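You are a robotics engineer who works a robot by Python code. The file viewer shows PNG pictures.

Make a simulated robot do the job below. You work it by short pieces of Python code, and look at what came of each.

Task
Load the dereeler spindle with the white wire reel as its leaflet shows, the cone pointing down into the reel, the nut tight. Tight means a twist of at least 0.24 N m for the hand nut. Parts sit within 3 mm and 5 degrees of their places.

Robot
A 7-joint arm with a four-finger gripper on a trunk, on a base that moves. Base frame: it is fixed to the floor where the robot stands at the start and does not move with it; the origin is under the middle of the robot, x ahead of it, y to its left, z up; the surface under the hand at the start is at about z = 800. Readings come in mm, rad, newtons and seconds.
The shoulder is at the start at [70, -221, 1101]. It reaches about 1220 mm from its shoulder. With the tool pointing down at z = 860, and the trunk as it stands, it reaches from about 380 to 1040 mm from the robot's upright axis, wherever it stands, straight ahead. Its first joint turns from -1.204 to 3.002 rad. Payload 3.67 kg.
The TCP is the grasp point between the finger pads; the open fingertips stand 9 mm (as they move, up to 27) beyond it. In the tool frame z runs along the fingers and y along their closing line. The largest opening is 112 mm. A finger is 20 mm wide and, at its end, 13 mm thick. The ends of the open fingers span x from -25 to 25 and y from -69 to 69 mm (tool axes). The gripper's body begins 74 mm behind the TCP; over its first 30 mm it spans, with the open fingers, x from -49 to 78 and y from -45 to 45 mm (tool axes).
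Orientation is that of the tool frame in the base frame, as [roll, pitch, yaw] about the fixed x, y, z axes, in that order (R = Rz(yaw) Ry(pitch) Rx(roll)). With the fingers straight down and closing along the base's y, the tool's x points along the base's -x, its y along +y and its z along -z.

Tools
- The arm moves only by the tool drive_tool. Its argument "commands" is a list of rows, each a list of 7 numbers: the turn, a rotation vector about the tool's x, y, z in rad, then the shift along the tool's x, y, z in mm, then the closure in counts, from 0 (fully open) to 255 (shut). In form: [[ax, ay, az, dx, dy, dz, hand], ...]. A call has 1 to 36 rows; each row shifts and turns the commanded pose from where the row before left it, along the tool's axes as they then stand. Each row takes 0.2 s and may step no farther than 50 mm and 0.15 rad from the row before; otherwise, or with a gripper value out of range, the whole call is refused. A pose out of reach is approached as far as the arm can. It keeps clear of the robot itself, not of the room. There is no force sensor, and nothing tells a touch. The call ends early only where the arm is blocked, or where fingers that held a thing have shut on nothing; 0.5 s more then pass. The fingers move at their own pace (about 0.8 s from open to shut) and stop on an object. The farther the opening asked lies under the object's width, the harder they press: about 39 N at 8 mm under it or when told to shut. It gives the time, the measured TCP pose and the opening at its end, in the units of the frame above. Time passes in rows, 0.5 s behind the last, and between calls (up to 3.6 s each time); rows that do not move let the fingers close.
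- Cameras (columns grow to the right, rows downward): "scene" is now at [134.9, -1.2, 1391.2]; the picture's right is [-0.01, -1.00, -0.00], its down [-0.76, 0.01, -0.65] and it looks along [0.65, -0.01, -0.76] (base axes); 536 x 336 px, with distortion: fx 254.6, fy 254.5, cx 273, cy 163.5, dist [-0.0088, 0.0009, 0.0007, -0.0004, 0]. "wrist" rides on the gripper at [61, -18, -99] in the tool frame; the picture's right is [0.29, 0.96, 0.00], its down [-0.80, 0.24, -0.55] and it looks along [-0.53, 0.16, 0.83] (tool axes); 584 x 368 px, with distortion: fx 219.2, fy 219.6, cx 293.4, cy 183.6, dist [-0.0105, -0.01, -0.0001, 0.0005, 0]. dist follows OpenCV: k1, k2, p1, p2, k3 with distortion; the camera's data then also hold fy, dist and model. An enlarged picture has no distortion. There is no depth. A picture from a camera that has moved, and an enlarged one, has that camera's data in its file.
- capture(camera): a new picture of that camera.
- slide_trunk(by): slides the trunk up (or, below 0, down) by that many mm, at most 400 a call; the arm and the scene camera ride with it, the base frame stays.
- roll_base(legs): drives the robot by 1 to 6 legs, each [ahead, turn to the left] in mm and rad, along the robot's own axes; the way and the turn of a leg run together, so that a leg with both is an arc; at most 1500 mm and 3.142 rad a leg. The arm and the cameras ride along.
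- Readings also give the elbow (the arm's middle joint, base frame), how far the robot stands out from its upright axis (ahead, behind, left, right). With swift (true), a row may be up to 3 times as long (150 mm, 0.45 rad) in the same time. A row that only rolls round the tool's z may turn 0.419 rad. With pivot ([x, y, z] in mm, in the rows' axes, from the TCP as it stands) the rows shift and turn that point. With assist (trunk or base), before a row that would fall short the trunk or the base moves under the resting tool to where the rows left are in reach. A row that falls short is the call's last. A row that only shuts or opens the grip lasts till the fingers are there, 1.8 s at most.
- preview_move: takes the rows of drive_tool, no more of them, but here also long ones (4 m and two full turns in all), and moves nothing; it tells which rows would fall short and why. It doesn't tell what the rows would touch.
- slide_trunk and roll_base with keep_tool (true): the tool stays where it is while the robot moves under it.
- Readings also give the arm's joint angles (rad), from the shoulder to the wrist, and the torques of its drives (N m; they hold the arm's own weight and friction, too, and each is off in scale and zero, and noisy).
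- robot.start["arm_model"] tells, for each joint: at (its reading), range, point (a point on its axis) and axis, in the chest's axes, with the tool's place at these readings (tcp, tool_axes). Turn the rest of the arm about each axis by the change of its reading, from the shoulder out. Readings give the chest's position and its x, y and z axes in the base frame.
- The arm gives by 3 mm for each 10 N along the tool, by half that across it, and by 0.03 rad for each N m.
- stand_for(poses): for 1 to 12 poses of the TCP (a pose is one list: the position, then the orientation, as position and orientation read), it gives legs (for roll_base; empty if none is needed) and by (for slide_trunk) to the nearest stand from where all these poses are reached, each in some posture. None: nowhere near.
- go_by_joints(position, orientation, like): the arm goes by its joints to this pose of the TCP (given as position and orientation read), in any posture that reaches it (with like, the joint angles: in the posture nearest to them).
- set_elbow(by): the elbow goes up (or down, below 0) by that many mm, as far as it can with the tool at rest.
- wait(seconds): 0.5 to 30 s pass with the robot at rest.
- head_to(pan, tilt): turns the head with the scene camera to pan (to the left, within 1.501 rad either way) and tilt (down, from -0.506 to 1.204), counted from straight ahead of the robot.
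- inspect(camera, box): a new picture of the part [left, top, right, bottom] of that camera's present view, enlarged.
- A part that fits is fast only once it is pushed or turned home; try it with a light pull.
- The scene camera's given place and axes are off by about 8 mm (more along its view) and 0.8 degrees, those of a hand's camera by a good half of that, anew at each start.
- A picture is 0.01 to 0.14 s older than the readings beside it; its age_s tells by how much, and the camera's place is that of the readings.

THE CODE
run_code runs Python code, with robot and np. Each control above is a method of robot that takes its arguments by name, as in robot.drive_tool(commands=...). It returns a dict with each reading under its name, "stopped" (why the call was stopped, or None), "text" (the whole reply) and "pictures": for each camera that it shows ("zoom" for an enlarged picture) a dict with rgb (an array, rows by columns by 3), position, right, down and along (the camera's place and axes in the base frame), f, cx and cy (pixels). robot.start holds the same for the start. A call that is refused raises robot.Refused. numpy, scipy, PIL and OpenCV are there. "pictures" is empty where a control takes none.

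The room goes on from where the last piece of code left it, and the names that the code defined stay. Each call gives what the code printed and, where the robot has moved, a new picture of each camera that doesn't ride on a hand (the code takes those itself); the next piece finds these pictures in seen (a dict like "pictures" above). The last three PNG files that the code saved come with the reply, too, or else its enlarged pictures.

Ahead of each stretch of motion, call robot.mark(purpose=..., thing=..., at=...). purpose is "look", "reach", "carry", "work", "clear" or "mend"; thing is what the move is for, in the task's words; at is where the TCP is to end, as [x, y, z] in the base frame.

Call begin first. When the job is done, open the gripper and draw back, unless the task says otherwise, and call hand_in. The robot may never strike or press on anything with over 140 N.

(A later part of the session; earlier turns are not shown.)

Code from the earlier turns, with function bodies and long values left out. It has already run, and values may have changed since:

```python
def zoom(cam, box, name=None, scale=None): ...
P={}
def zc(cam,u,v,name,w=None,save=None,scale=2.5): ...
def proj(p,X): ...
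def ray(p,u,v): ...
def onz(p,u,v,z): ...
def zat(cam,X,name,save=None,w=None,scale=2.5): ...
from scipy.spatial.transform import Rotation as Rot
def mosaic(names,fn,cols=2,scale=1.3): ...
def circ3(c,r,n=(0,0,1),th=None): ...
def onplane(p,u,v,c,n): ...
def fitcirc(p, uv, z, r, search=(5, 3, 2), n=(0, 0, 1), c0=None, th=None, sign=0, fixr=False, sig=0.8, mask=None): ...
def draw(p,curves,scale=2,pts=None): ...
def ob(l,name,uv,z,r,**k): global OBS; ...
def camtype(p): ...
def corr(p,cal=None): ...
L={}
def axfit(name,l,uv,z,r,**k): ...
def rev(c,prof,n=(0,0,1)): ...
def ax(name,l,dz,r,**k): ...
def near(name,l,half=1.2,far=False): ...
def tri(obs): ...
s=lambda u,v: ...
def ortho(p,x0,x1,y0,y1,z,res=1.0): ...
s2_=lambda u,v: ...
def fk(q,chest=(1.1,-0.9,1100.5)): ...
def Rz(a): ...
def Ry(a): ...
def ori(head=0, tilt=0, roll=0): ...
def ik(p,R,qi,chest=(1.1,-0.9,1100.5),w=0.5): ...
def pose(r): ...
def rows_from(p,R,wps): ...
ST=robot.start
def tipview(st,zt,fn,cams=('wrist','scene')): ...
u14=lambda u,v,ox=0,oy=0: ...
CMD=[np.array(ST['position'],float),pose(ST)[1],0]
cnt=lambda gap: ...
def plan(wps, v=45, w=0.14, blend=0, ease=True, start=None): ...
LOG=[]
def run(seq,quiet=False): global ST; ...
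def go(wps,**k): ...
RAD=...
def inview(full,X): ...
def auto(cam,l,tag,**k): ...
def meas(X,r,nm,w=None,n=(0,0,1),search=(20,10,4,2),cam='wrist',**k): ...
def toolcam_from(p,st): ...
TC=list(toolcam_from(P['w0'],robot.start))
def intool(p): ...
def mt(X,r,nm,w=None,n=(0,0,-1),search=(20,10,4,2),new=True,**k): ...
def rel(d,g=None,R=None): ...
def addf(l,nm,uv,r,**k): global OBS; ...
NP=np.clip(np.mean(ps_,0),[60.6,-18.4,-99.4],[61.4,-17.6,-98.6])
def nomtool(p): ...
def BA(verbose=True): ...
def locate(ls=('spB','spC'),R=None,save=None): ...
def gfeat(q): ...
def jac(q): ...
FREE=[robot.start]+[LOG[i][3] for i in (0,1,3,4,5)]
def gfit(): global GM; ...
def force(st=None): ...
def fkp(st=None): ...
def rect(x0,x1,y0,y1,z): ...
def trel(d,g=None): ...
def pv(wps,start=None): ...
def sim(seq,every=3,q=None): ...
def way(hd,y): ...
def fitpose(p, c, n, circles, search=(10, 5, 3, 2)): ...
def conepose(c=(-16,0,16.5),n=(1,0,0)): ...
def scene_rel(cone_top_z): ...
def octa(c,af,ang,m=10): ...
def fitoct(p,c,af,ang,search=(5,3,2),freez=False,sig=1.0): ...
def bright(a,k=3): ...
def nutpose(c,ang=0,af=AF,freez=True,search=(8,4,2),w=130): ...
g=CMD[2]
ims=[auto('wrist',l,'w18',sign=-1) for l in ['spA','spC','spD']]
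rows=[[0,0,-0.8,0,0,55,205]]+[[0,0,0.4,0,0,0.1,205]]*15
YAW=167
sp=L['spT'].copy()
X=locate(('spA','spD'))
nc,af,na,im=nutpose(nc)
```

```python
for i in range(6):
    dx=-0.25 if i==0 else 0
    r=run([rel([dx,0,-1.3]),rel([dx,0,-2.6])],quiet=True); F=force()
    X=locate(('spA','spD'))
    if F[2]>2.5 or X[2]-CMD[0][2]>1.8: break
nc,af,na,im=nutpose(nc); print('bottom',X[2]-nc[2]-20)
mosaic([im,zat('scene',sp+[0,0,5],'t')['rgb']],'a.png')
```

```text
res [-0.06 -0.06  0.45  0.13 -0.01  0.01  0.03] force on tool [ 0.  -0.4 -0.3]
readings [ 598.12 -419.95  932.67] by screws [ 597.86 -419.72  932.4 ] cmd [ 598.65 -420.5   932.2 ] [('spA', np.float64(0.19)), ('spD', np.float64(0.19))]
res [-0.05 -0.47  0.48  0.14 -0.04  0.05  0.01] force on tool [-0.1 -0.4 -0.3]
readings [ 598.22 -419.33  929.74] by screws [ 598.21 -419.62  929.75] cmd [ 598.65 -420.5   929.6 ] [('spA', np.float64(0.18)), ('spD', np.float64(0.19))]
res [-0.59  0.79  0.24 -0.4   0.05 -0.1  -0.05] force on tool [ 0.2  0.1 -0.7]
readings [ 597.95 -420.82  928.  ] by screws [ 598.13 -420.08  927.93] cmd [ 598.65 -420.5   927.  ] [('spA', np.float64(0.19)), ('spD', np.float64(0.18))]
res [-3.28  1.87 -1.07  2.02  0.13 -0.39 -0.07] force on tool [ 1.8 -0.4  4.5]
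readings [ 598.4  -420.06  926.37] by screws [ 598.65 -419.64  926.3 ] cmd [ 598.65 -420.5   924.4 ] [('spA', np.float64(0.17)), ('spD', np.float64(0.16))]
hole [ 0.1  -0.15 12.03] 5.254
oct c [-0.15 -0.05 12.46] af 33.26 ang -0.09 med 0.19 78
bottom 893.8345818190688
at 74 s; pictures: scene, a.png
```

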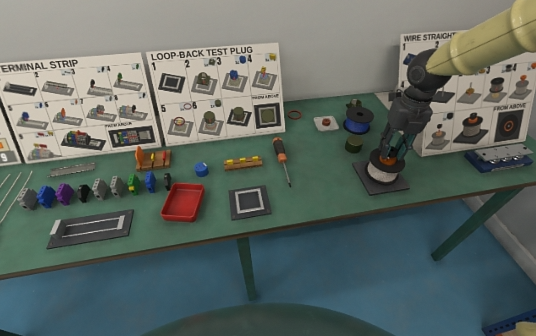

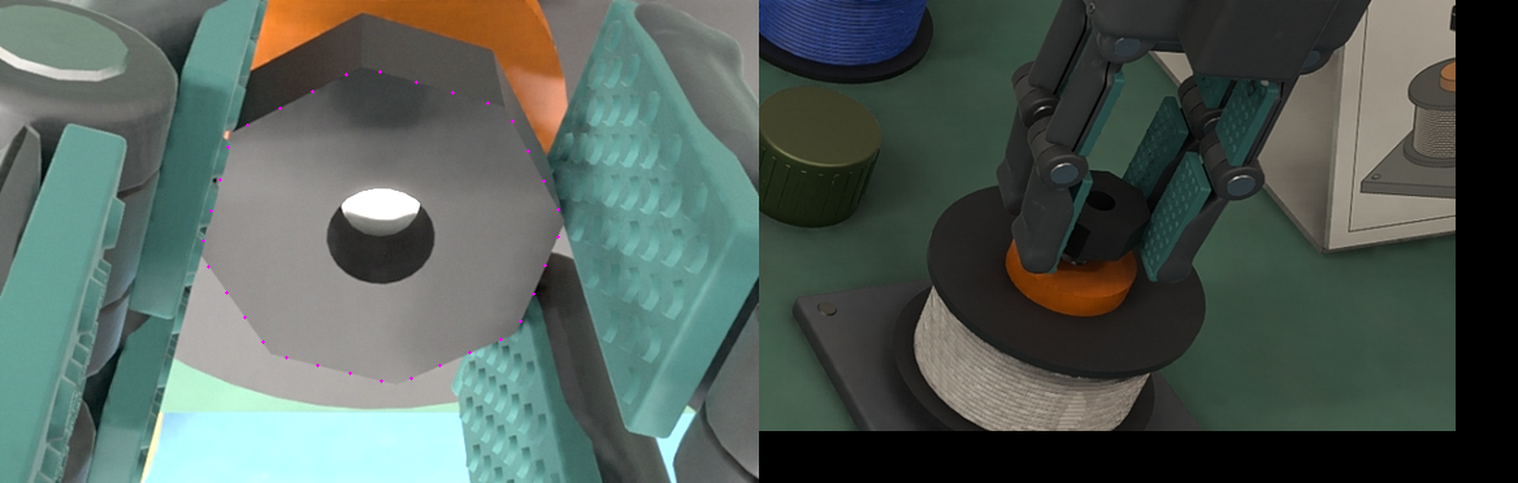

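```python
TURN=[0.0]
def turn(deg,dz=0,step=0.39,g=None,ease=True):
    global YAW
    n=max(1,int(np.ceil(abs(np.radians(deg))/step)))
    w=np.ones(n) if (n<3 or not ease) else np.r_[0.5,np.ones(n-1),0.5]
    u=np.cumsum(w)/w.sum(); y0=YAW
    seq=[(CMD[0]+[0,0,dz*k],ori(y0-deg*k),CMD[2] if g is None else g) for k in u]
    r=run(seq,quiet=True); YAW=y0-deg; return r
def vis_screws():
    d=(CMD[1]@TC[0])[:2]; d/=np.linalg.norm(d)
    sc=sorted(['spA','spB','spC','spD'],key=lambda l:-(L[l]-L['spT'])[:2]@d); return tuple(sc[:2])
def state(pic=None):
    global nc
    p,R=pose(ST); print('YAW',round(YAW,1),'turned',TURN[0],'yaw lag',Rot.from_matrix(R@CMD[1].T).as_rotvec().round(4),'gap',ST['finger_gap'],'q',ST['joint angles'],'tq7',ST['joint torques'][6])
    F=force(); X=locate(vis_screws()); nc,af,na,im=nutpose(nc); print('NUT bottom',round(X[2]-nc[2]-20,2))
    if pic: mosaic([im,zat('scene',sp+[0,0,5],'t')['rgb']],pic)
    return X,nc,na,F
robot.mark(purpose='work',thing='hand nut, screwing it down',at=[sp[0],sp[1],918.5])
try: r=turn(135,-0.55,step=0.3)
except robot.Refused as e:
    print('refused',e); r=turn(135,0,step=0.3)
TURN[0]+=135
state('a.png')
```

```text
YAW 32 turned 135.0 yaw lag [ 0.0018 -0.0059 -0.0039] gap 33.2 q [2.649, 0.127, -0.349, 2.093, 0.115, -0.541, -1.021] tq7 -0.07
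res [-2.02  1.81  0.44  0.63  0.07 -0.13  0.02] force on tool [-0.  -0.6  3. ]
readings [ 597.52 -420.48  925.27] by screws [ 598.12 -419.91  925.78] cmd [ 598.65 -420.5   923.85] [('spC', np.float64(0.24)), ('spD', np.float64(0.22))]
hole [-0.27 -0.06 12.46] 5.278
oct c [-0.4   0.01 12.73] af 33.26 ang -0.08 med 0.18 78
NUT bottom 893.05
at 76 s; pictures: scene, a.png
```

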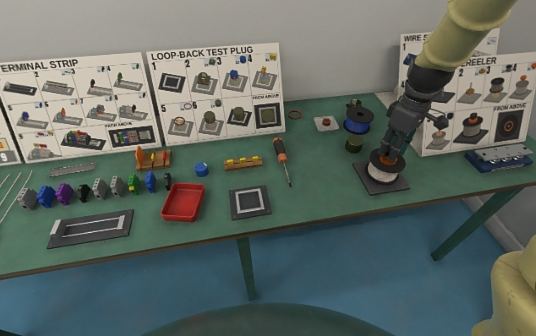

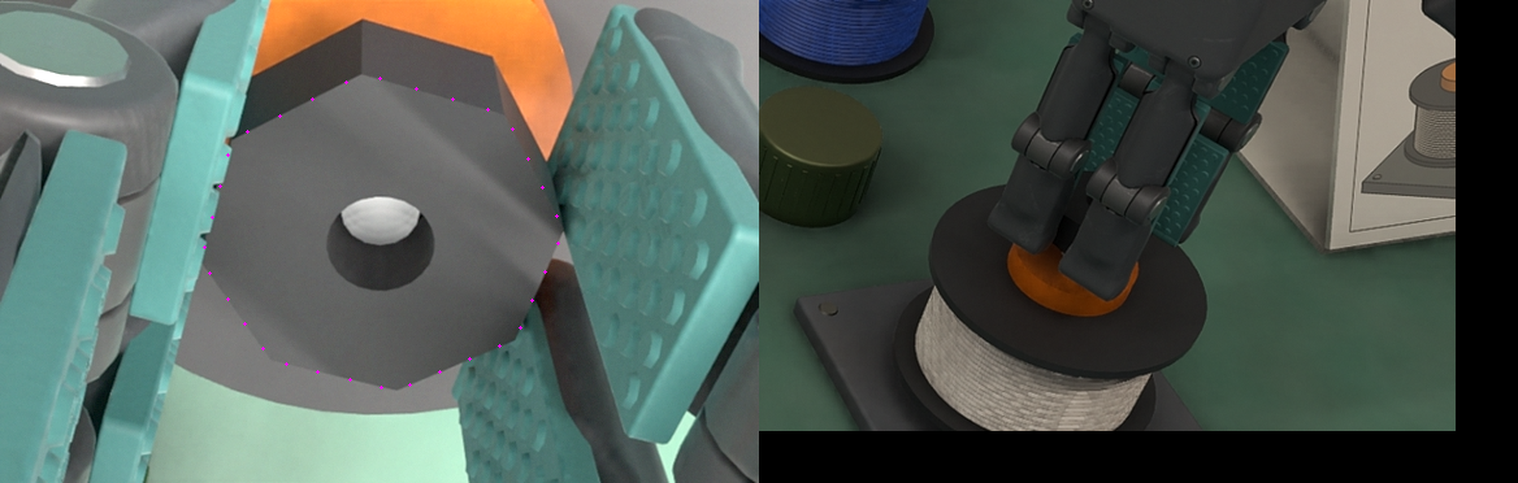

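```python
def tipdepth(d0):
    p=intool(P['np']); hc=fitcirc(p,None,0,5.28,c0=nc,search=(4,2),sign=1)['c']
    a=np.arctan2(-TC[0][1],-TC[0][0]); th=a+np.linspace(-1.0,1.0,40)
    inside=lambda E:np.array([np.linalg.norm(onz(p,*e,hc[2])-hc)<5.0 for e in E])
    d=d0
    for it in range(2):
        f=fitcirc(p,None,0,4.03,c0=hc+[0,0,d],search=(7,3,2),th=th,fixr=True,sign=-1,mask=inside)
        o,v=ray(p,*f['uv']); t=((hc[:2]-o[:2])@v[:2])/(v[:2]@v[:2]); X=o+t*v; d=X[2]-hc[2]
    print('tip below nut top',round(d,2),'side',np.linalg.norm(X[:2]-hc[:2]).round(2),f['N']); return d
D=tipdepth(7)
r=turn(225,-0.95,step=0.36); TURN[0]+=225
state('a.png'); D=tipdepth(D-0.9)
```

```text
tip below nut top 6.95 side 0.07 40
YAW -193 turned 360.0 yaw lag [-0.0015 -0.0038 -0.0001] gap 33.2 q [2.456, -0.234, -0.632, 2.093, 0.859, -0.756, 2.262] tq7 -0.14
res [-2.25  1.23  2.09  1.95  0.11 -0.72 -0.05] force on tool [ 1.2 -2.9  3.8]
readings [ 598.25 -420.03  924.73] by screws [ 598.78 -419.82  924.91] cmd [ 598.65 -420.5   922.9 ] [('spA', np.float64(0.1)), ('spD', np.float64(0.08))]
hole [-0.24  0.02 12.73] 5.295
oct c [-0.06 -0.04 12.39] af 33.26 ang -0.25 med 0.17 79
NUT bottom 892.52
tip below nut top 7.8 side 0.64 29
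at 79 s; pictures: scene, a.png
```

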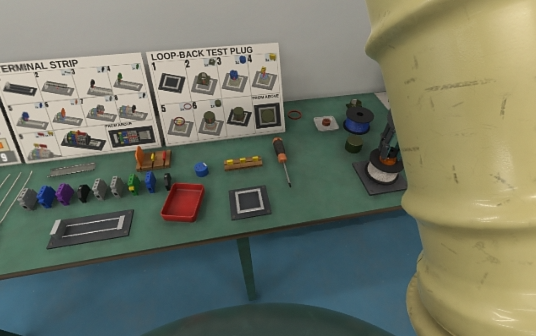

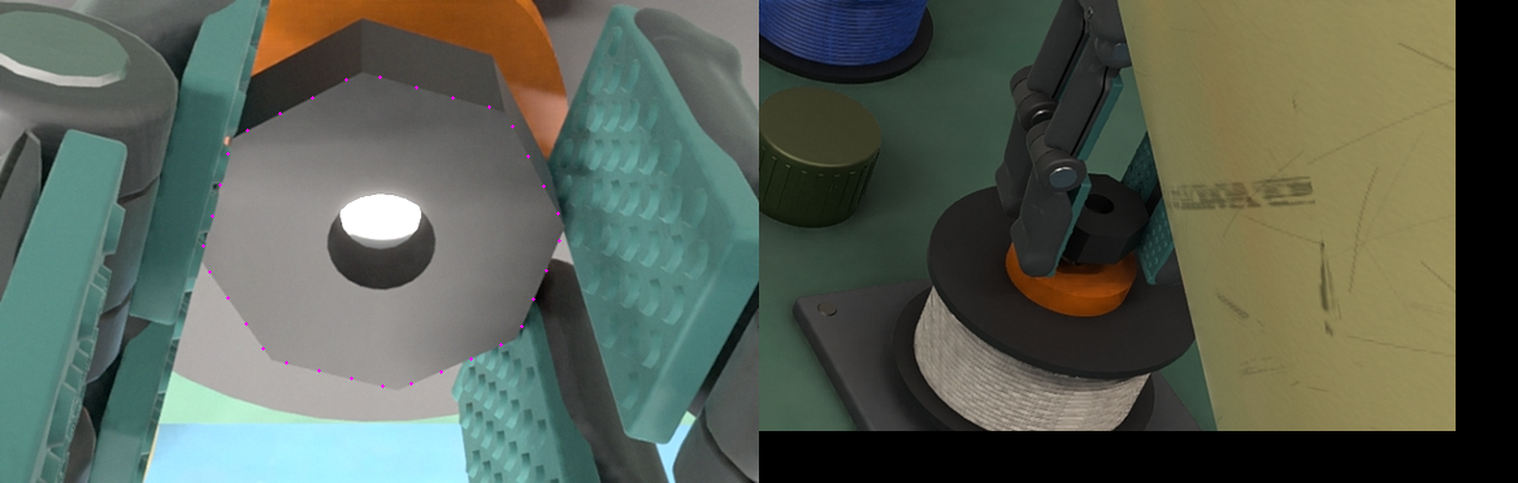

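```python
def back(deg,dz=0,d=(0,0)):
    global YAW
    n=int(np.ceil(np.radians(deg)/0.41)); w=np.r_[0.5,np.ones(n-1),0.5]; u=np.cumsum(w)/w.sum(); y0=YAW
    seq=[rel([0,0,0],cnt(45))]+[(CMD[0]+k*np.array([d[0],d[1],dz]),ori(y0+deg*k),cnt(45)) for k in u]
    r=run(seq,quiet=True); YAW=y0+deg; return r
r=back(360,1.6)
X,nc,na,F=state('a.png')
```

```text
YAW 167 turned 360.0 yaw lag [ 0.0006 -0.0001  0.0069] gap 44.3 q [2.716, 0.934, 0.194, 2.089, -1.168, -1.049, -2.309] tq7 -0.09
res [-0.81  0.04 -0.56  0.04  0.11  0.13 -0.  ] force on tool [-0.4 -0.4  1.7]
readings [ 598.85 -420.06  924.6 ] by screws [ 598.27 -419.27  925.22] cmd [ 598.65 -420.5   924.5 ] [('spA', np.float64(0.31)), ('spD', np.float64(0.29))]
hole [ 0.37 -0.1  12.39] 5.242
oct c [-0.06  0.04 13.16] af 33.26 ang 0.45 med 0.03 73
NUT bottom 892.05
at 83 s; pictures: scene, a.png
```

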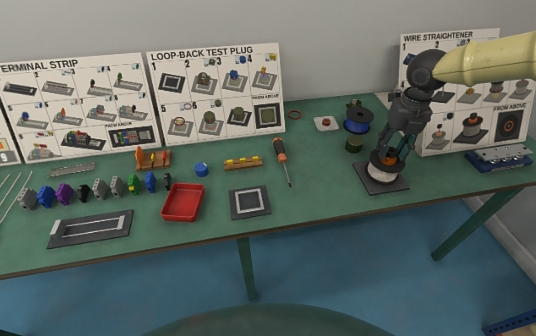

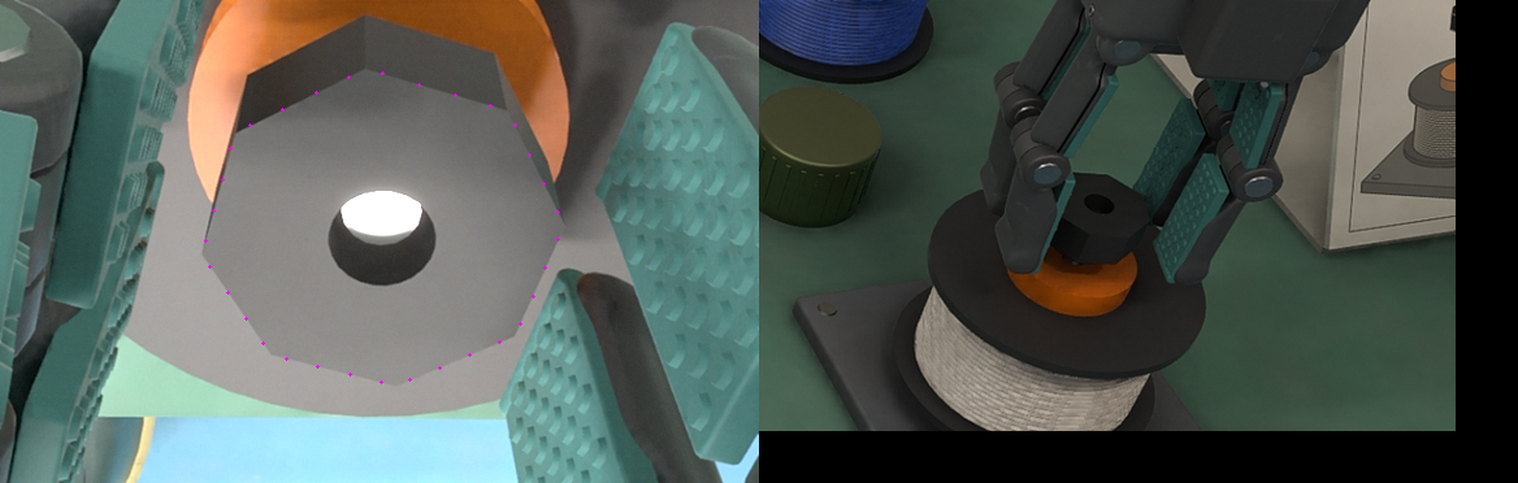

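```python
FREE.append(LOG[-1][3]); gfit()
def conegap():
    a=np.arctan2(TC[0][1],-TC[0][0])
    f=mt([nc[0],nc[1],ST['position'][2]-886.2],22,'t',w=130,search=(10,4,2),th=a+np.linspace(-1.3,1.3,80)); print('gap nut-cone',round(f['cr'][2]-nc[2]-20,2)); return f
f=conegap()
def stroke(deg,step=0.36):
    global YAW
    n=max(1,int(np.ceil(np.radians(deg)/step))); w=np.r_[0.5,np.ones(n-1),0.5]; u=np.cumsum(w)/w.sum(); y0=YAW
    seq=[rel([0,0,0],cnt(22))]+[(CMD[0]+[0,0,-1.5*deg/360*k],ori(y0-deg*k),cnt(22)) for k in u]
    r=run(seq,quiet=True); YAW=y0-deg; TURN[0]+=deg; return r
r=stroke(360)
X,nc,na,F=state('a.png')
```

```text
t on plane [-0.11 -0.13 37.9 ] r 21.801 by size [-0.66  0.05 39.13] med 0.026 76
gap nut-cone 5.96
YAW -193 turned 720.0 yaw lag [-0.0024 -0.0077 -0.0021] gap 32.9 q [2.461, -0.227, -0.623, 2.094, 0.855, -0.742, 2.267] tq7 -0.06
res [-1.32 -0.1  -0.48  1.07 -0.5  -0.51  0.03] force on tool [ 3.2 -0.6 -1.5]
readings [ 598.51 -419.91  923.35] by screws [ 599.33 -420.14  923.7 ] cmd [ 598.65 -420.5   923.  ] [('spA', np.float64(0.2)), ('spD', np.float64(0.18))]
hole [-0.47  0.05 13.16] 5.317
oct c [-0.11 -0.08 12.48] af 33.26 ang 0.31 med 0.21 79
NUT bottom 891.21
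at 88 s; pictures: scene, a.png
```

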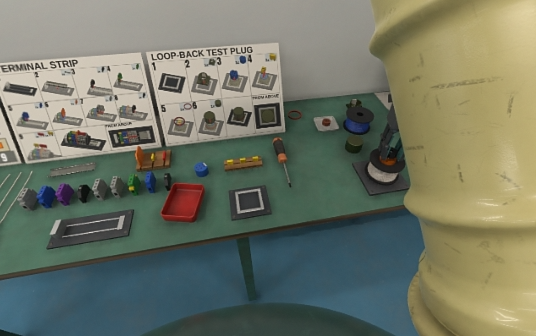

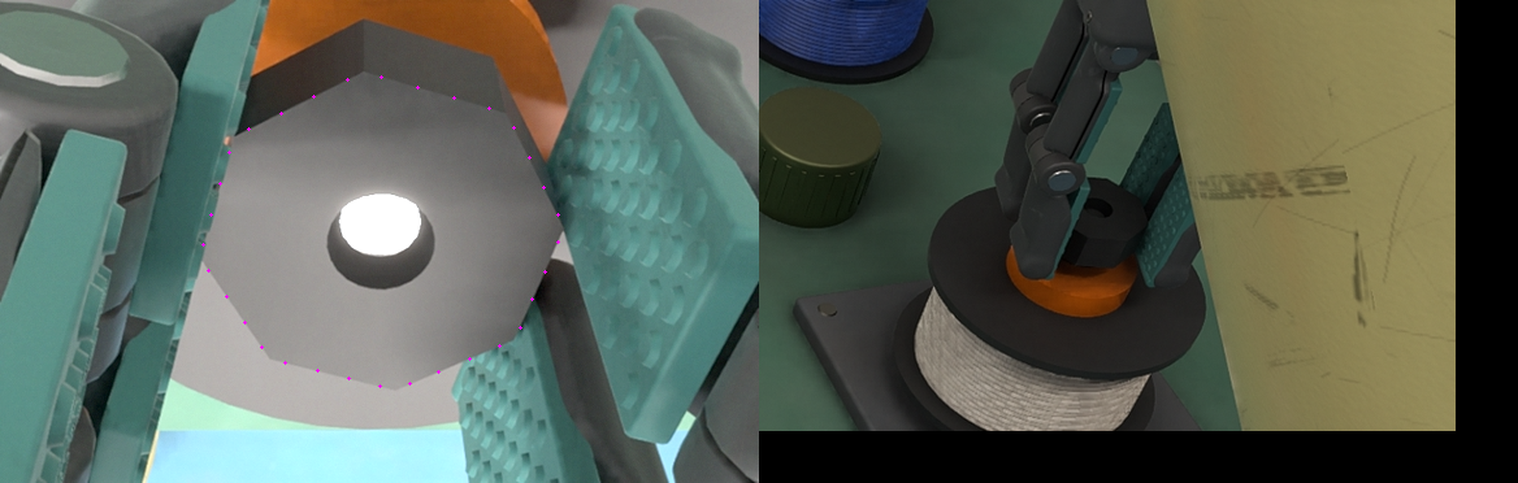

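```python
r=back(360,0,(-0.2,0))
X,nc,na,F=state(); f=conegap()
if np.hypot(nc[0],nc[1])<1.0 and abs(na)<3 and not r['stopped']:
    r=stroke(360)
X,nc,na,F=state('a.png')
```

```text
YAW 167 turned 720.0 yaw lag [0.0037 0.0002 0.0099] gap 44.6 q [2.712, 0.942, 0.195, 2.091, -1.175, -1.051, -2.311] tq7 -0.09
res [-0.52  0.08 -0.42 -0.37  0.1   0.08 -0.  ] force on tool [-0.4 -0.1  0.9]
readings [ 596.86 -420.05  922.55] by screws [ 597.4  -418.98  922.81] cmd [ 598.45 -420.5   923.  ] [('spA', np.float64(0.43)), ('spD', np.float64(0.45))]
hole [ 0.5  -0.42 12.48] 5.304
oct c [ 0.59 -0.45 12.28] af 33.26 ang 1.09 med 0.17 73
NUT bottom 890.53
t on plane [ 0.3  -0.45 36.1 ] r 21.906 by size [ 0.04 -0.37 36.67] med 0.023 76
gap nut-cone 4.39
YAW -193 turned 1080.0 yaw lag [ 0.0019 -0.0035  0.0009] gap 32.9 q [2.464, -0.215, -0.616, 2.093, 0.836, -0.737, 2.279] tq7 -0.1
res [ 0.58 -0.26 -0.52 -1.05  0.21  0.77 -0.01] force on tool [-2.4  2.3  1.3]
readings [ 597.67 -419.75  922.05] by screws [ 597.99 -419.52  922.28] cmd [ 598.45 -420.5   921.5 ] [('spA', np.float64(0.09)), ('spD', np.float64(0.08))]
hole [ 0.94 -0.16 12.28] 5.267
oct c [ 0.61 -0.04 12.86] af 33.26 ang -0.08 med 0.2 77
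NUT bottom 889.43
at 97 s; pictures: scene, a.png
```

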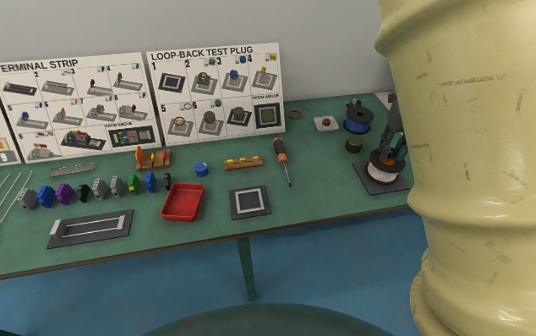

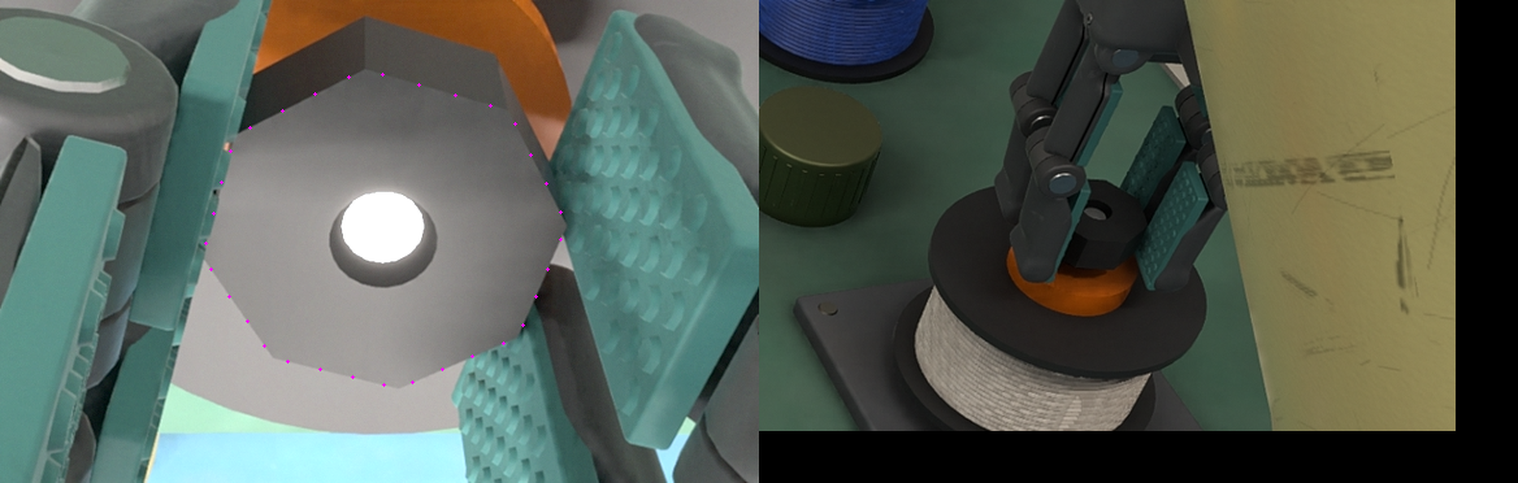

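```python
r=back(360,0,(0.2,-0.1))
X,nc,na,F=state(); f=conegap()
if np.hypot(nc[0],nc[1])<1.0 and abs(na)<3 and not r['stopped']:
    r=stroke(360)
X,nc,na,F=state('a.png')
```

```text
YAW 167 turned 1080.0 yaw lag [ 0.0021 -0.0025  0.0089] gap 44.2 q [2.709, 0.949, 0.204, 2.093, -1.187, -1.056, -2.302] tq7 -0.02
res [-0.33 -0.05 -0.25  0.28  0.13  0.08  0.07] force on tool [ 0.  -0.6  0.9]
readings [ 597.23 -419.41  921.13] by screws [ 597.7  -419.38  921.42] cmd [ 598.65 -420.6   921.5 ] [('spA', np.float64(0.42)), ('spD', np.float64(0.43))]
hole [ 0.27 -0.37 12.86] 5.326
oct c [ 0.58 -0.47 12.26] af 33.26 ang 0.54 med 0.04 74
NUT bottom 889.16
t on plane [ 0.45 -0.57 34.1 ] r 21.816 by size [-0.05 -0.41 35.2 ] med 0.024 77
gap nut-cone 2.94
YAW -193 turned 1440.0 yaw lag [-0.0008 -0.0008 -0.0041] gap 33.3 q [2.463, -0.213, -0.611, 2.093, 0.834, -0.731, 2.286] tq7 -0.11
res [-0.6  -1.67  0.08 -2.24  0.63  0.84 -0.02] force on tool [-4.9  1.6  2.3]
readings [ 596.87 -419.89  919.45] by screws [ 597.34 -419.58  920.11] cmd [ 598.65 -420.6   920.  ] [('spA', np.float64(0.22)), ('spD', np.float64(0.21))]
hole [ 1.25 -0.09 12.26] 5.29
oct c [ 1.08 -0.02 12.54] af 33.26 ang -0.11 med 0.18 79
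NUT bottom 887.57
at 106 s; pictures: scene, a.png
```

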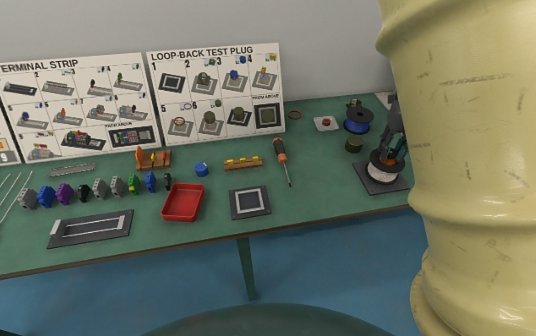

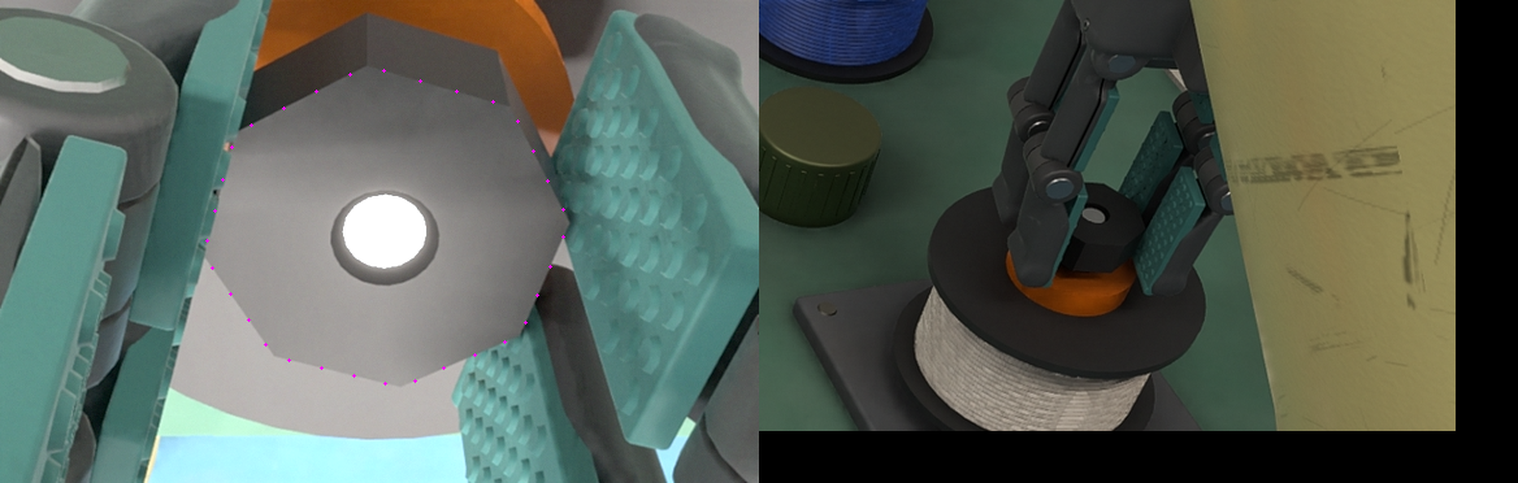

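```python
rows=[[0,0,-0.393,0,0,0,150]]*18+[[0,0,0.5,0,0,0,150]]*10
r=robot.preview_move(commands=rows); print(r['text'])
BK=405 if 'every row' in r['text'] else 360
r=back(BK,0,(0.3,0.2)); print(r['elbow'])
X,nc,na,F=state('a.png'); f=conegap(); D=tipdepth(1.5)
```

```text
every row is in reach
[225.3, -688.7, 1279.2]
YAW 212 turned 1440.0 yaw lag [0.0028 0.0041 0.0005] gap 44.7 q [2.58, 1.136, 0.447, 2.091, -1.321, -1.262, -3.007] tq7 -0.15
res [-0.91 -0.02  0.75  0.27  0.03 -0.02 -0.06] force on tool [ 0.2 -0.4 -0.9]
readings [ 597.35 -424.26  918.85] by screws [ 597.56 -423.43  918.67] cmd [ 598.95 -420.4   920.  ] [('spA', np.float64(0.05)), ('spB', np.float64(0.08))]
hole [ 1.65 -3.19 12.54] 5.362
oct c [ 2.55 -3.44 10.86] af 33.26 ang 0.24 med 0.2 78
NUT bottom 887.81
t on plane [ 2.86 -3.94 30.3 ] r 21.805 by size [ 2.35 -3.79 31.43] med 0.033 68
gap nut-cone 0.57
tip below nut top 1.33 side 0.0 40
at 111 s; pictures: scene, a.png
```

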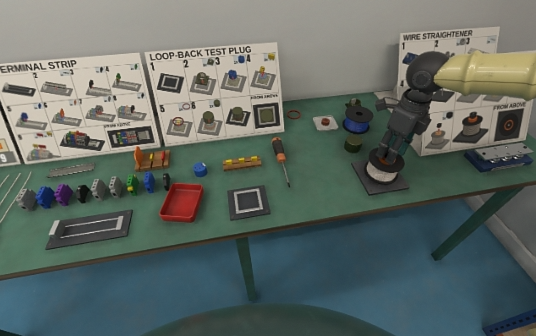

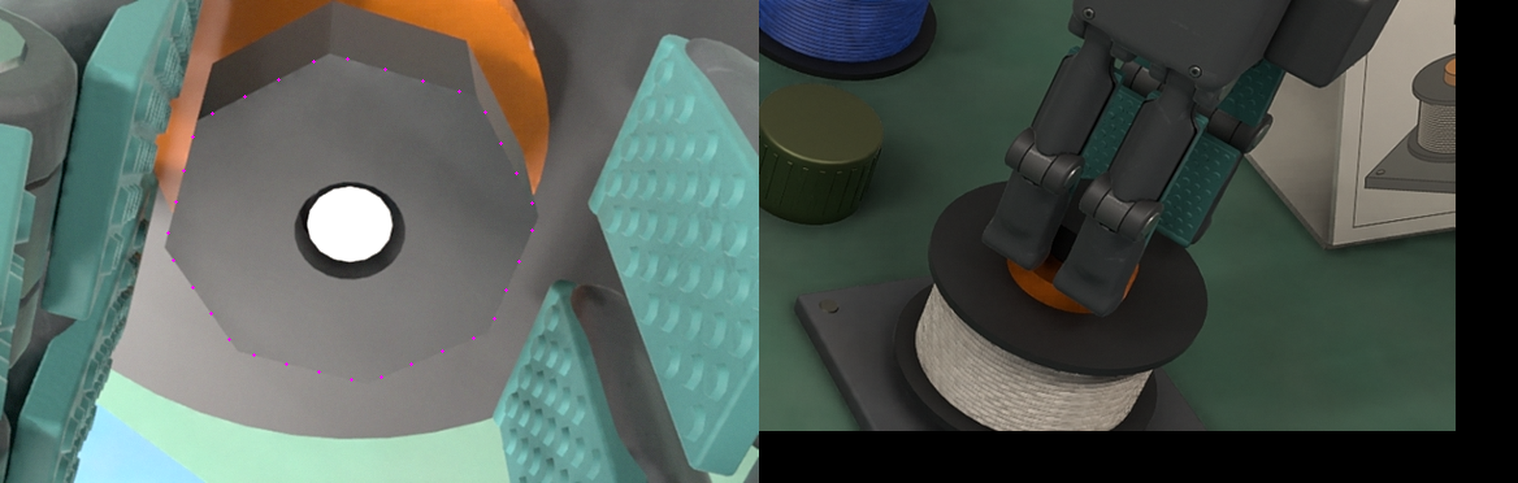

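```python
print(ST['text'])
for l in LOG[-8:]: print(l[3]['chest position'],l[3]['chest axes'][0],l[3]['chest axes'][2],l[3]['robot x, y, heading'],l[3]['head pan, tilt'],l[3]['t'])
nc,af,na,im=nutpose(nc); print(robot.capture(camera='wrist')['pictures']['wrist']['position']-CMD[1]@NP)
```

```text
t: 111.2
position: [598.2, -423.4, 916.5]
orientation: [-3.137, 0.002, 0.559]
finger_gap: 44.7
joint angles: [2.58, 1.136, 0.447, 2.091, -1.321, -1.262, -3.007]
joint torques: [26.2, -25.36, 17.28, -4.35, 0.31, 0.02, -0.15]
elbow: [225.3, -688.7, 1279.2]
joints allow a turn about the tool's z of: [6.283, 0.0]
trunk travel left (down, up): [-549.0, 291.0]
robot x, y, heading: [2.4, -3.2, 0.001]
stands out: [663.0, 280.0, 300.0, 790.0]
chest position: [0.0, -5.8, 1099.5]
chest axes: [[1.0, 0.0, -0.0004], [0.0, 1.0, 0.0047], [0.0004, -0.0047, 1.0]]
head pan, tilt: [-0.15, 0.799]
[1.2, -0.6, 1100.6] [1.0, 0.0001, -0.0001] [0.0001, -0.0004, 1.0] [2.4, -3.2, 0.001] [-0.15, 0.799] 79.1
[1.2, -0.7, 1100.6] [1.0, 0.0, -0.0001] [0.0001, -0.0004, 1.0] [2.4, -3.2, 0.001] [-0.15, 0.799] 83.4
[1.3, -0.6, 1100.9] [1.0, 0.0, -0.0002] [0.0002, -0.0003, 1.0] [2.4, -3.2, 0.001] [-0.15, 0.799] 88.1
[1.3, -0.6, 1101.1] [1.0, 0.0, -0.0002] [0.0002, -0.0003, 1.0] [2.4, -3.2, 0.001] [-0.15, 0.799] 92.4
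[1.3, -0.2, 1100.3] [1.0, -0.0001, -0.0002] [0.0002, 0.0001, 1.0] [2.4, -3.2, 0.001] [-0.15, 0.799] 97.2
[1.4, -0.8, 1100.5] [1.0, 0.0, -0.0003] [0.0003, -0.0005, 1.0] [2.4, -3.2, 0.001] [-0.15, 0.799] 101.5
[0.9, -0.6, 1100.6] [1.0, -0.0001, 0.0002] [-0.0002, -0.0003, 1.0] [2.4, -3.2, 0.001] [-0.15, 0.799] 106.2
[0.0, -5.8, 1099.5] [1.0, 0.0, -0.0004] [0.0004, -0.0047, 1.0] [2.4, -3.2, 0.001] [-0.15, 0.799] 111.2
hole [ 2.54 -3.45 10.86] 5.281
oct c [ 2.56 -3.43 10.84] af 33.26 ang 0.25 med 0.19 78
[ 596.65642595 -423.76268932  919.61062164]
at 111 s; pictures: 478_zoom.png
```

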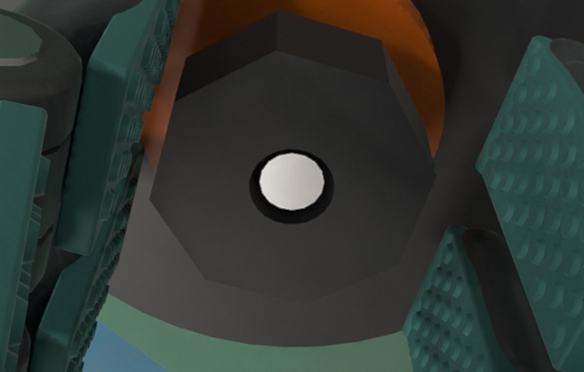

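```python
robot.mark(purpose='mend',thing='hand nut, re-centring the open hand',at=list(CMD[0]))
y0=YAW
seq=[(CMD[0],ori(y0-k),cnt(gp)) for k,gp in ((4,52),(18,52),(35,52),(45,52))]
r=run(seq); YAW=y0-45; print(r['chest position'],r['chest axes'])
nc=np.array([0.,0,12.3]) if abs(r['chest position'][1]+0.7)<2 else nc
X,nc,na,F=state('a.png')
```

```text
t 112.5 stopped None pos [ 597.9 -421.5  919. ] err [-1.  -1.1 -1. ] rot err [ 0.0072 -0.0027  0.0019] gap 51.4 
 q [2.621, 1.101, 0.379, 2.093, -1.292, -1.21, -2.238] tq [26.25, -26.03, 16.94, -5.2, 0.31, 0.19, -0.16] chest z 1101.5
[0.9, -0.5, 1101.5] [[1.0, 0.0, -0.0001], [0.0, 1.0, 0.0008], [0.0001, -0.0008, 1.0]]
YAW 167 turned 1440.0 yaw lag [ 0.0072 -0.0027  0.0019] gap 51.4 q [2.621, 1.101, 0.379, 2.093, -1.292, -1.21, -2.238] tq7 -0.16
res [-0.84 -0.35  0.78 -0.24  0.01  0.13 -0.07] force on tool [-0.5 -0.5 -0.7]
readings [ 597.15 -420.34  919.95] by screws [ 597.44 -419.15  919.59] cmd [ 598.95 -420.4   920.  ] [('spA', np.float64(0.08)), ('spD', np.float64(0.08))]
hole [ 0.6  -0.49 12.3 ] 5.327
oct c [ 0.9 -0.6 11.7] af 33.26 ang 0.34 med 0.22 79
NUT bottom 887.89
at 112 s; pictures: scene, a.png
```

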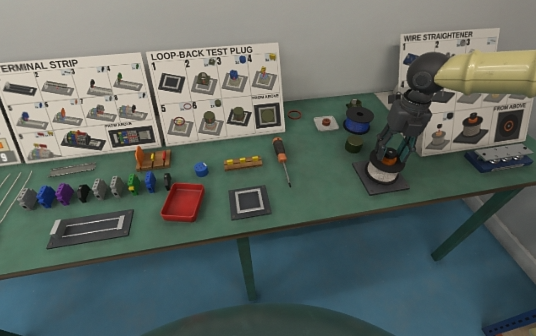

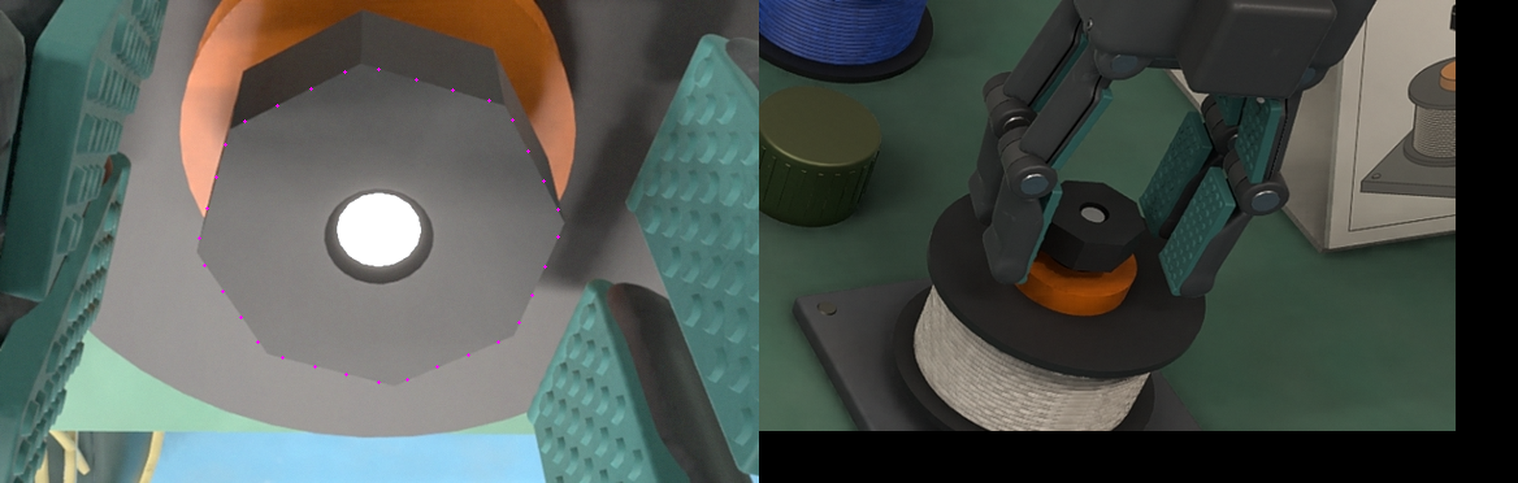

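```python
f=conegap(); D=tipdepth(1.4)
robot.mark(purpose='work',thing='hand nut, screwing it tight',at=[sp[0],sp[1],918.5])
r=run([trel([0.7,-0.4,0],cnt(42))],quiet=True)
nc,af,na,im=nutpose(nc)
if np.hypot(nc[0],nc[1])<1.0:
    r=stroke(235,step=0.33)
X,nc,na,F=state('a.png'); D=tipdepth(0.5)
```

```text
t on plane [ 0.5  -0.49 32.8 ] r 21.887 by size [ 0.19 -0.39 33.47] med 0.026 76
gap nut-cone 1.77
tip below nut top 1.34 side 0.01 40
hole [ 0.14  0.18 11.7 ] 5.301
oct c [ 0.14  0.18 11.68] af 33.26 ang 0.25 med 0.19 74
YAW -68 turned 1675.0 yaw lag [-0.0007 -0.0009  0.0012] gap 33.1 q [2.733, 0.538, -0.094, 2.091, -0.747, -0.688, 1.482] tq7 -0.14
res [-1.31 -0.24 -0.8  -0.47 -0.26 -0.28 -0.05] force on tool [0.5 1.9 0.1]
readings [ 597.59 -419.95  918.67] by screws [ 597.64 -419.41  918.84] cmd [ 599.72 -420.17  919.02] [('spB', np.float64(0.07)), ('spA', np.float64(0.08))]
hole [ 0.19 -0.2  11.68] 5.244
oct c [-0.31 -0.01 12.57] af 33.26 ang 0.19 med 0.18 76
NUT bottom 886.27
tip below nut top 0.42 side 0.01 40
at 117 s; pictures: scene, a.png
```

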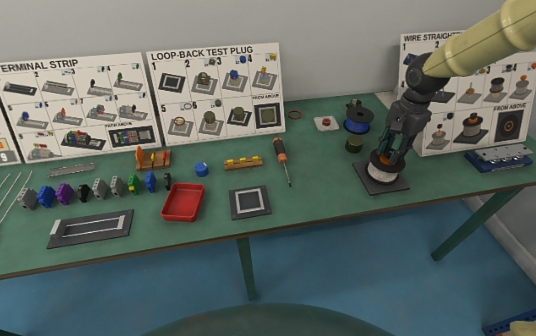

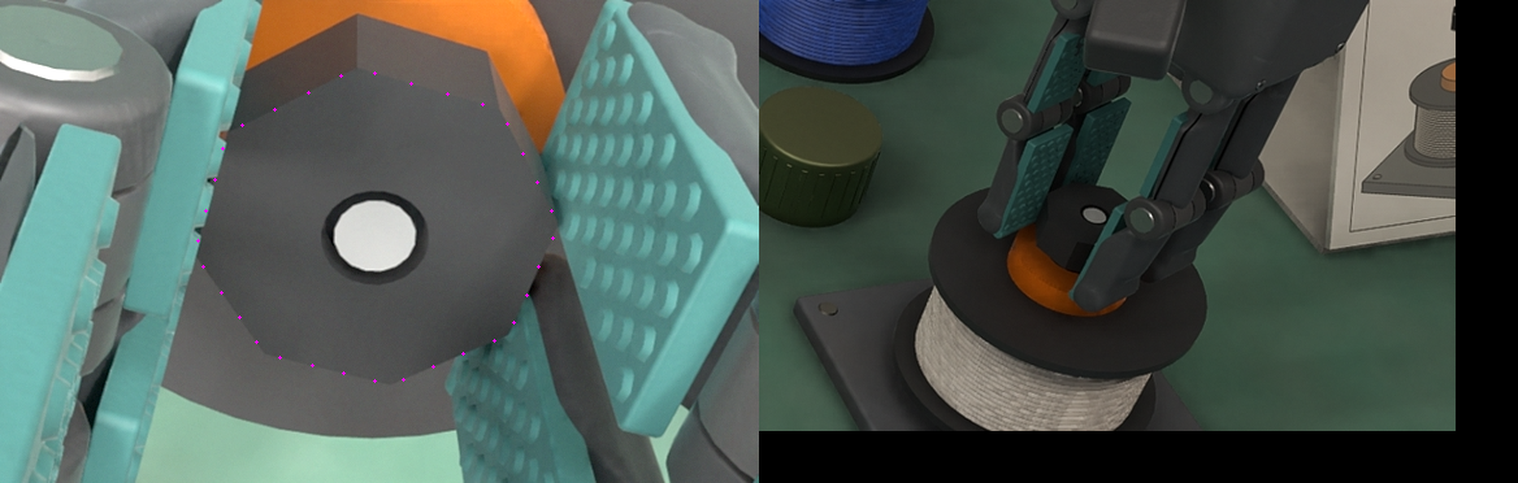

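```python
T7=np.mean([l[3]['joint torques'][6] for l in LOG]); print('baseline',T7,np.std([l[3]['joint torques'][6] for l in LOG]))
import io,contextlib
HIST=[]
def stepturn(deg):
    global nc
    r=turn(deg,-1.5*deg/360,step=0.15); TURN[0]+=deg
    p,R=pose(ST); lag=Rot.from_matrix(R@CMD[1].T).as_rotvec()[2]
    with contextlib.redirect_stdout(io.StringIO()):
        nc,af,na,im=nutpose(nc); d=tipdepth(0.2)
    tq=ST['joint torques'][6]-T7; HIST.append((TURN[0],tq,lag,na,d))
    print('turned',TURN[0],'torque',round(tq,2),'lag',round(lag,4),'nut angle in hand',round(na,2),'gap',ST['finger_gap'],'tip',round(d,2),'j7',ST['joint angles'][6],nc.round(1),r['stopped'])
    return tq,lag,na
for i in range(11):
    tq,lag,na=stepturn(12)
    if abs(tq)>0.13 or lag>0.012 or abs(na)>1.5: break
```

```text
baseline -0.08566037735849057 0.047801059195743345
turned 1687.0 torque 0.05 lag 0.0017 nut angle in hand 0.2 gap 33.1 tip 0.38 j7 1.623 [-0.2 -0.  12.4] None
turned 1699.0 torque -0.04 lag 0.0031 nut angle in hand 0.23 gap 33.1 tip 0.33 j7 1.775 [-0.2 -0.  12.4] None
turned 1711.0 torque -0.05 lag 0.0036 nut angle in hand 0.13 gap 33.1 tip 0.27 j7 1.902 [-0.2 -0.  12.4] None
turned 1723.0 torque -0.05 lag 0.005 nut angle in hand 0.29 gap 33.1 tip 0.21 j7 2.046 [-0.2 -0.  12.4] None
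turned 1735.0 torque 0.01 lag 0.0024 nut angle in hand 0.21 gap 33.1 tip 0.14 j7 2.189 [-0.2 -0.  12.3] None
turned 1747.0 torque -0.09 lag 0.0049 nut angle in hand 0.29 gap 33.1 tip 0.08 j7 2.307 [-0.1 -0.  12.3] None
turned 1759.0 torque -0.06 lag 0.0013 nut angle in hand 0.34 gap 33.1 tip 0.03 j7 2.447 [-0.1 -0.1 12.3] None
turned 1771.0 torque -0.1 lag 0.0067 nut angle in hand 0.37 gap 33.1 tip 0.01 j7 2.56 [-0.1 -0.  12.3] None
turned 1783.0 torque -0.01 lag 0.0002 nut angle in hand 0.34 gap 33.1 tip -0.06 j7 2.611 [-0.1 -0.1 12.2] None
turned 1795.0 torque 0.1 lag 0.0056 nut angle in hand 0.31 gap 33.1 tip -0.1 j7 2.608 [-0.1 -0.1 12.2] None
turned 1807.0 torque 0.24 lag 0.0031 nut angle in hand 0.24 gap 33.1 tip -0.13 j7 2.66 [-0.2 -0.  12.4] None
at 125 s; pictures: scene, 516_zoom.png, 518_zoom.png, 520_zoom.png
```

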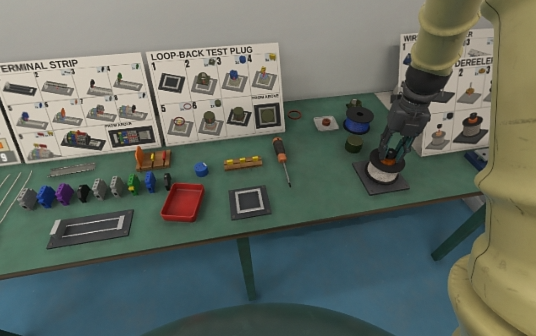

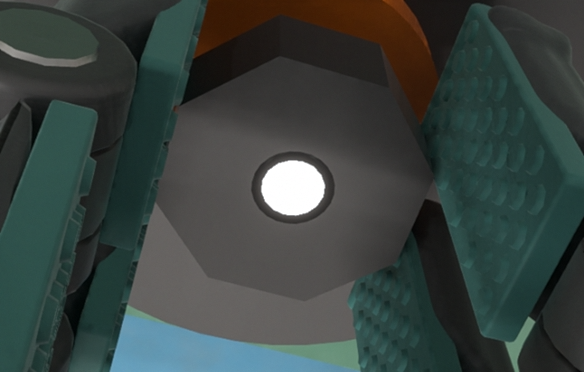

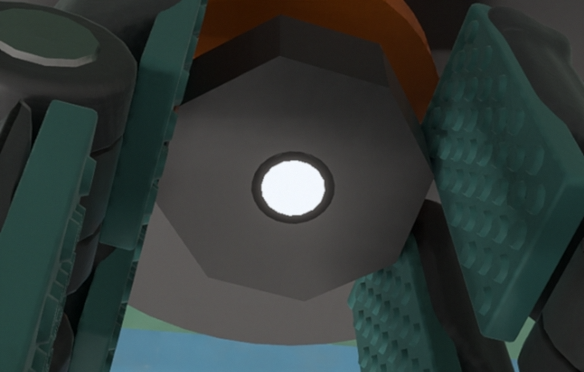

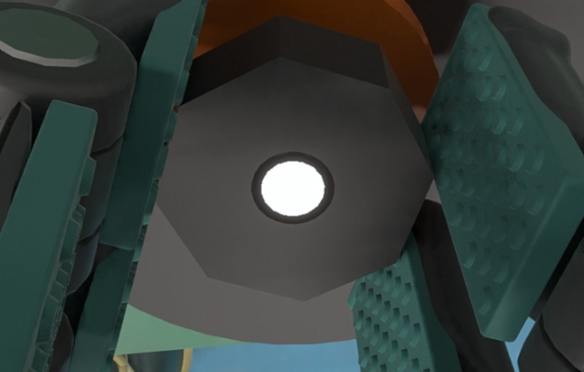

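```python
for i in range(3):
    tq,lag,na=stepturn(8)
    if tq>0.42 or abs(na)>3 or lag>0.025: break
force(); print(ST['text'])
```

```text
turned 1815.0 torque 0.26 lag 0.0127 nut angle in hand 0.09 gap 33.1 tip -0.17 j7 2.691 [-0.2 -0.  12.4] None
turned 1823.0 torque 0.58 lag 0.0183 nut angle in hand 0.0 gap 33.1 tip -0.16 j7 2.782 [-0.2 -0.  12.5] None
res [ 1.7  -0.58  0.62 -1.4   0.68 -0.75  0.58] force on tool [-0.9 -4.  -5.2]
t: 126.3
position: [598.9, -420.9, 917.6]
orientation: [-3.137, 0.002, -0.61]
finger_gap: 33.1
joint angles: [2.515, -0.124, -0.536, 2.091, 0.691, -0.66, 2.782]
joint torques: [38.29, -2.61, -6.57, -10.52, 0.95, -0.71, 0.49]
elbow: [400.9, -177.0, 1504.4]
joints allow a turn about the tool's z of: [0.349, -6.283]
trunk travel left (down, up): [-549.0, 291.0]
robot x, y, heading: [2.4, -3.2, 0.001]
stands out: [682.0, 280.0, 300.0, 492.0]
chest position: [0.5, 0.9, 1101.4]
chest axes: [[1.0, -0.0002, -0.0003], [0.0002, 1.0, 0.0003], [0.0003, -0.0003, 1.0]]
head pan, tilt: [-0.15, 0.799]
at 126 s; pictures: scene, 523_zoom.png, 525_zoom.png
```

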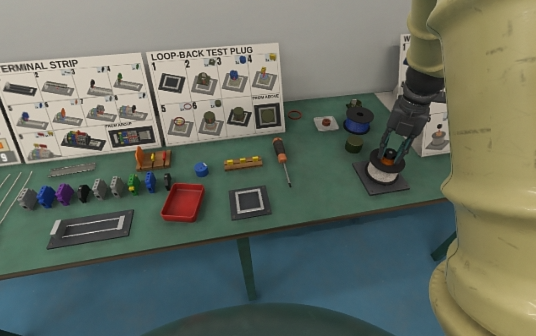

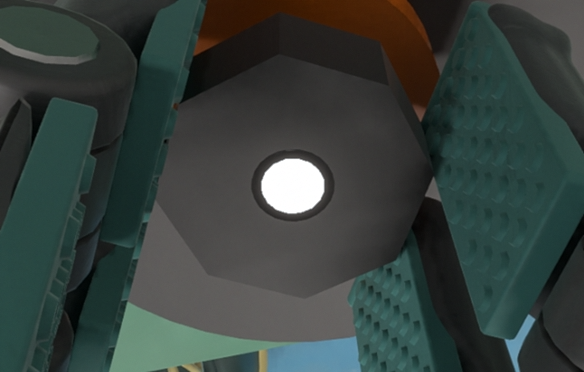

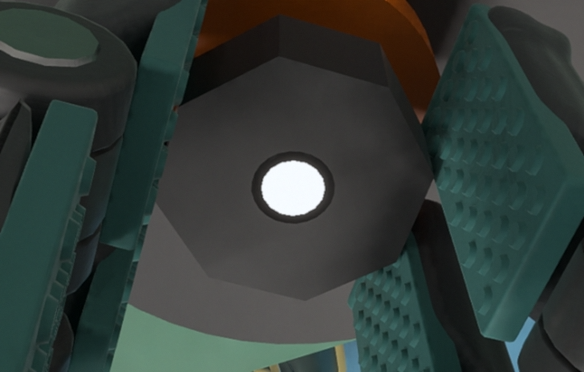

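```python
robot.mark(purpose='clear',thing='hand nut',at=[598,-420,1040])
r=run([rel([0,0,0],cnt(56))])
X,nc,na,F=state('a.png'); D=tipdepth(-0.1); f=conegap()
```

```text
t 126.9 stopped None pos [ 599.5 -420.1  918.3] err [-0.2  0.1 -0.1] rot err [0.0039 0.0009 0.0023] gap 55.7 
 q [2.513, -0.131, -0.538, 2.089, 0.696, -0.663, 2.796] tq [35.73, -1.85, -7.35, -8.83, 0.37, -0.05, -0.02] chest z 1101.4
YAW -216 turned 1823.0 yaw lag [0.0039 0.0009 0.0023] gap 55.7 q [2.513, -0.131, -0.538, 2.089, 0.696, -0.663, 2.796] tq7 -0.02
res [-0.94 -0.02 -0.04  0.31  0.1  -0.09  0.07] force on tool [ 0.1 -0.2  0.7]
readings [ 598.85 -419.07  918.95] by screws [ 598.99 -418.4   919.3 ] cmd [ 599.72 -420.17  918.4 ] [('spD', np.float64(0.04)), ('spA', np.float64(0.04))]
hole [ 0.24  0.85 12.46] 5.258
oct c [-0.13  0.98 13.13] af 33.26 ang -0.82 med 0.16 75
NUT bottom 886.17
tip below nut top -0.18 side 0.0 40
t on plane [-0.2   1.11 32.1 ] r 21.848 by size [-0.62  1.26 33.  ] med 0.03 74
gap nut-cone -0.14
at 127 s; pictures: scene, a.png
```

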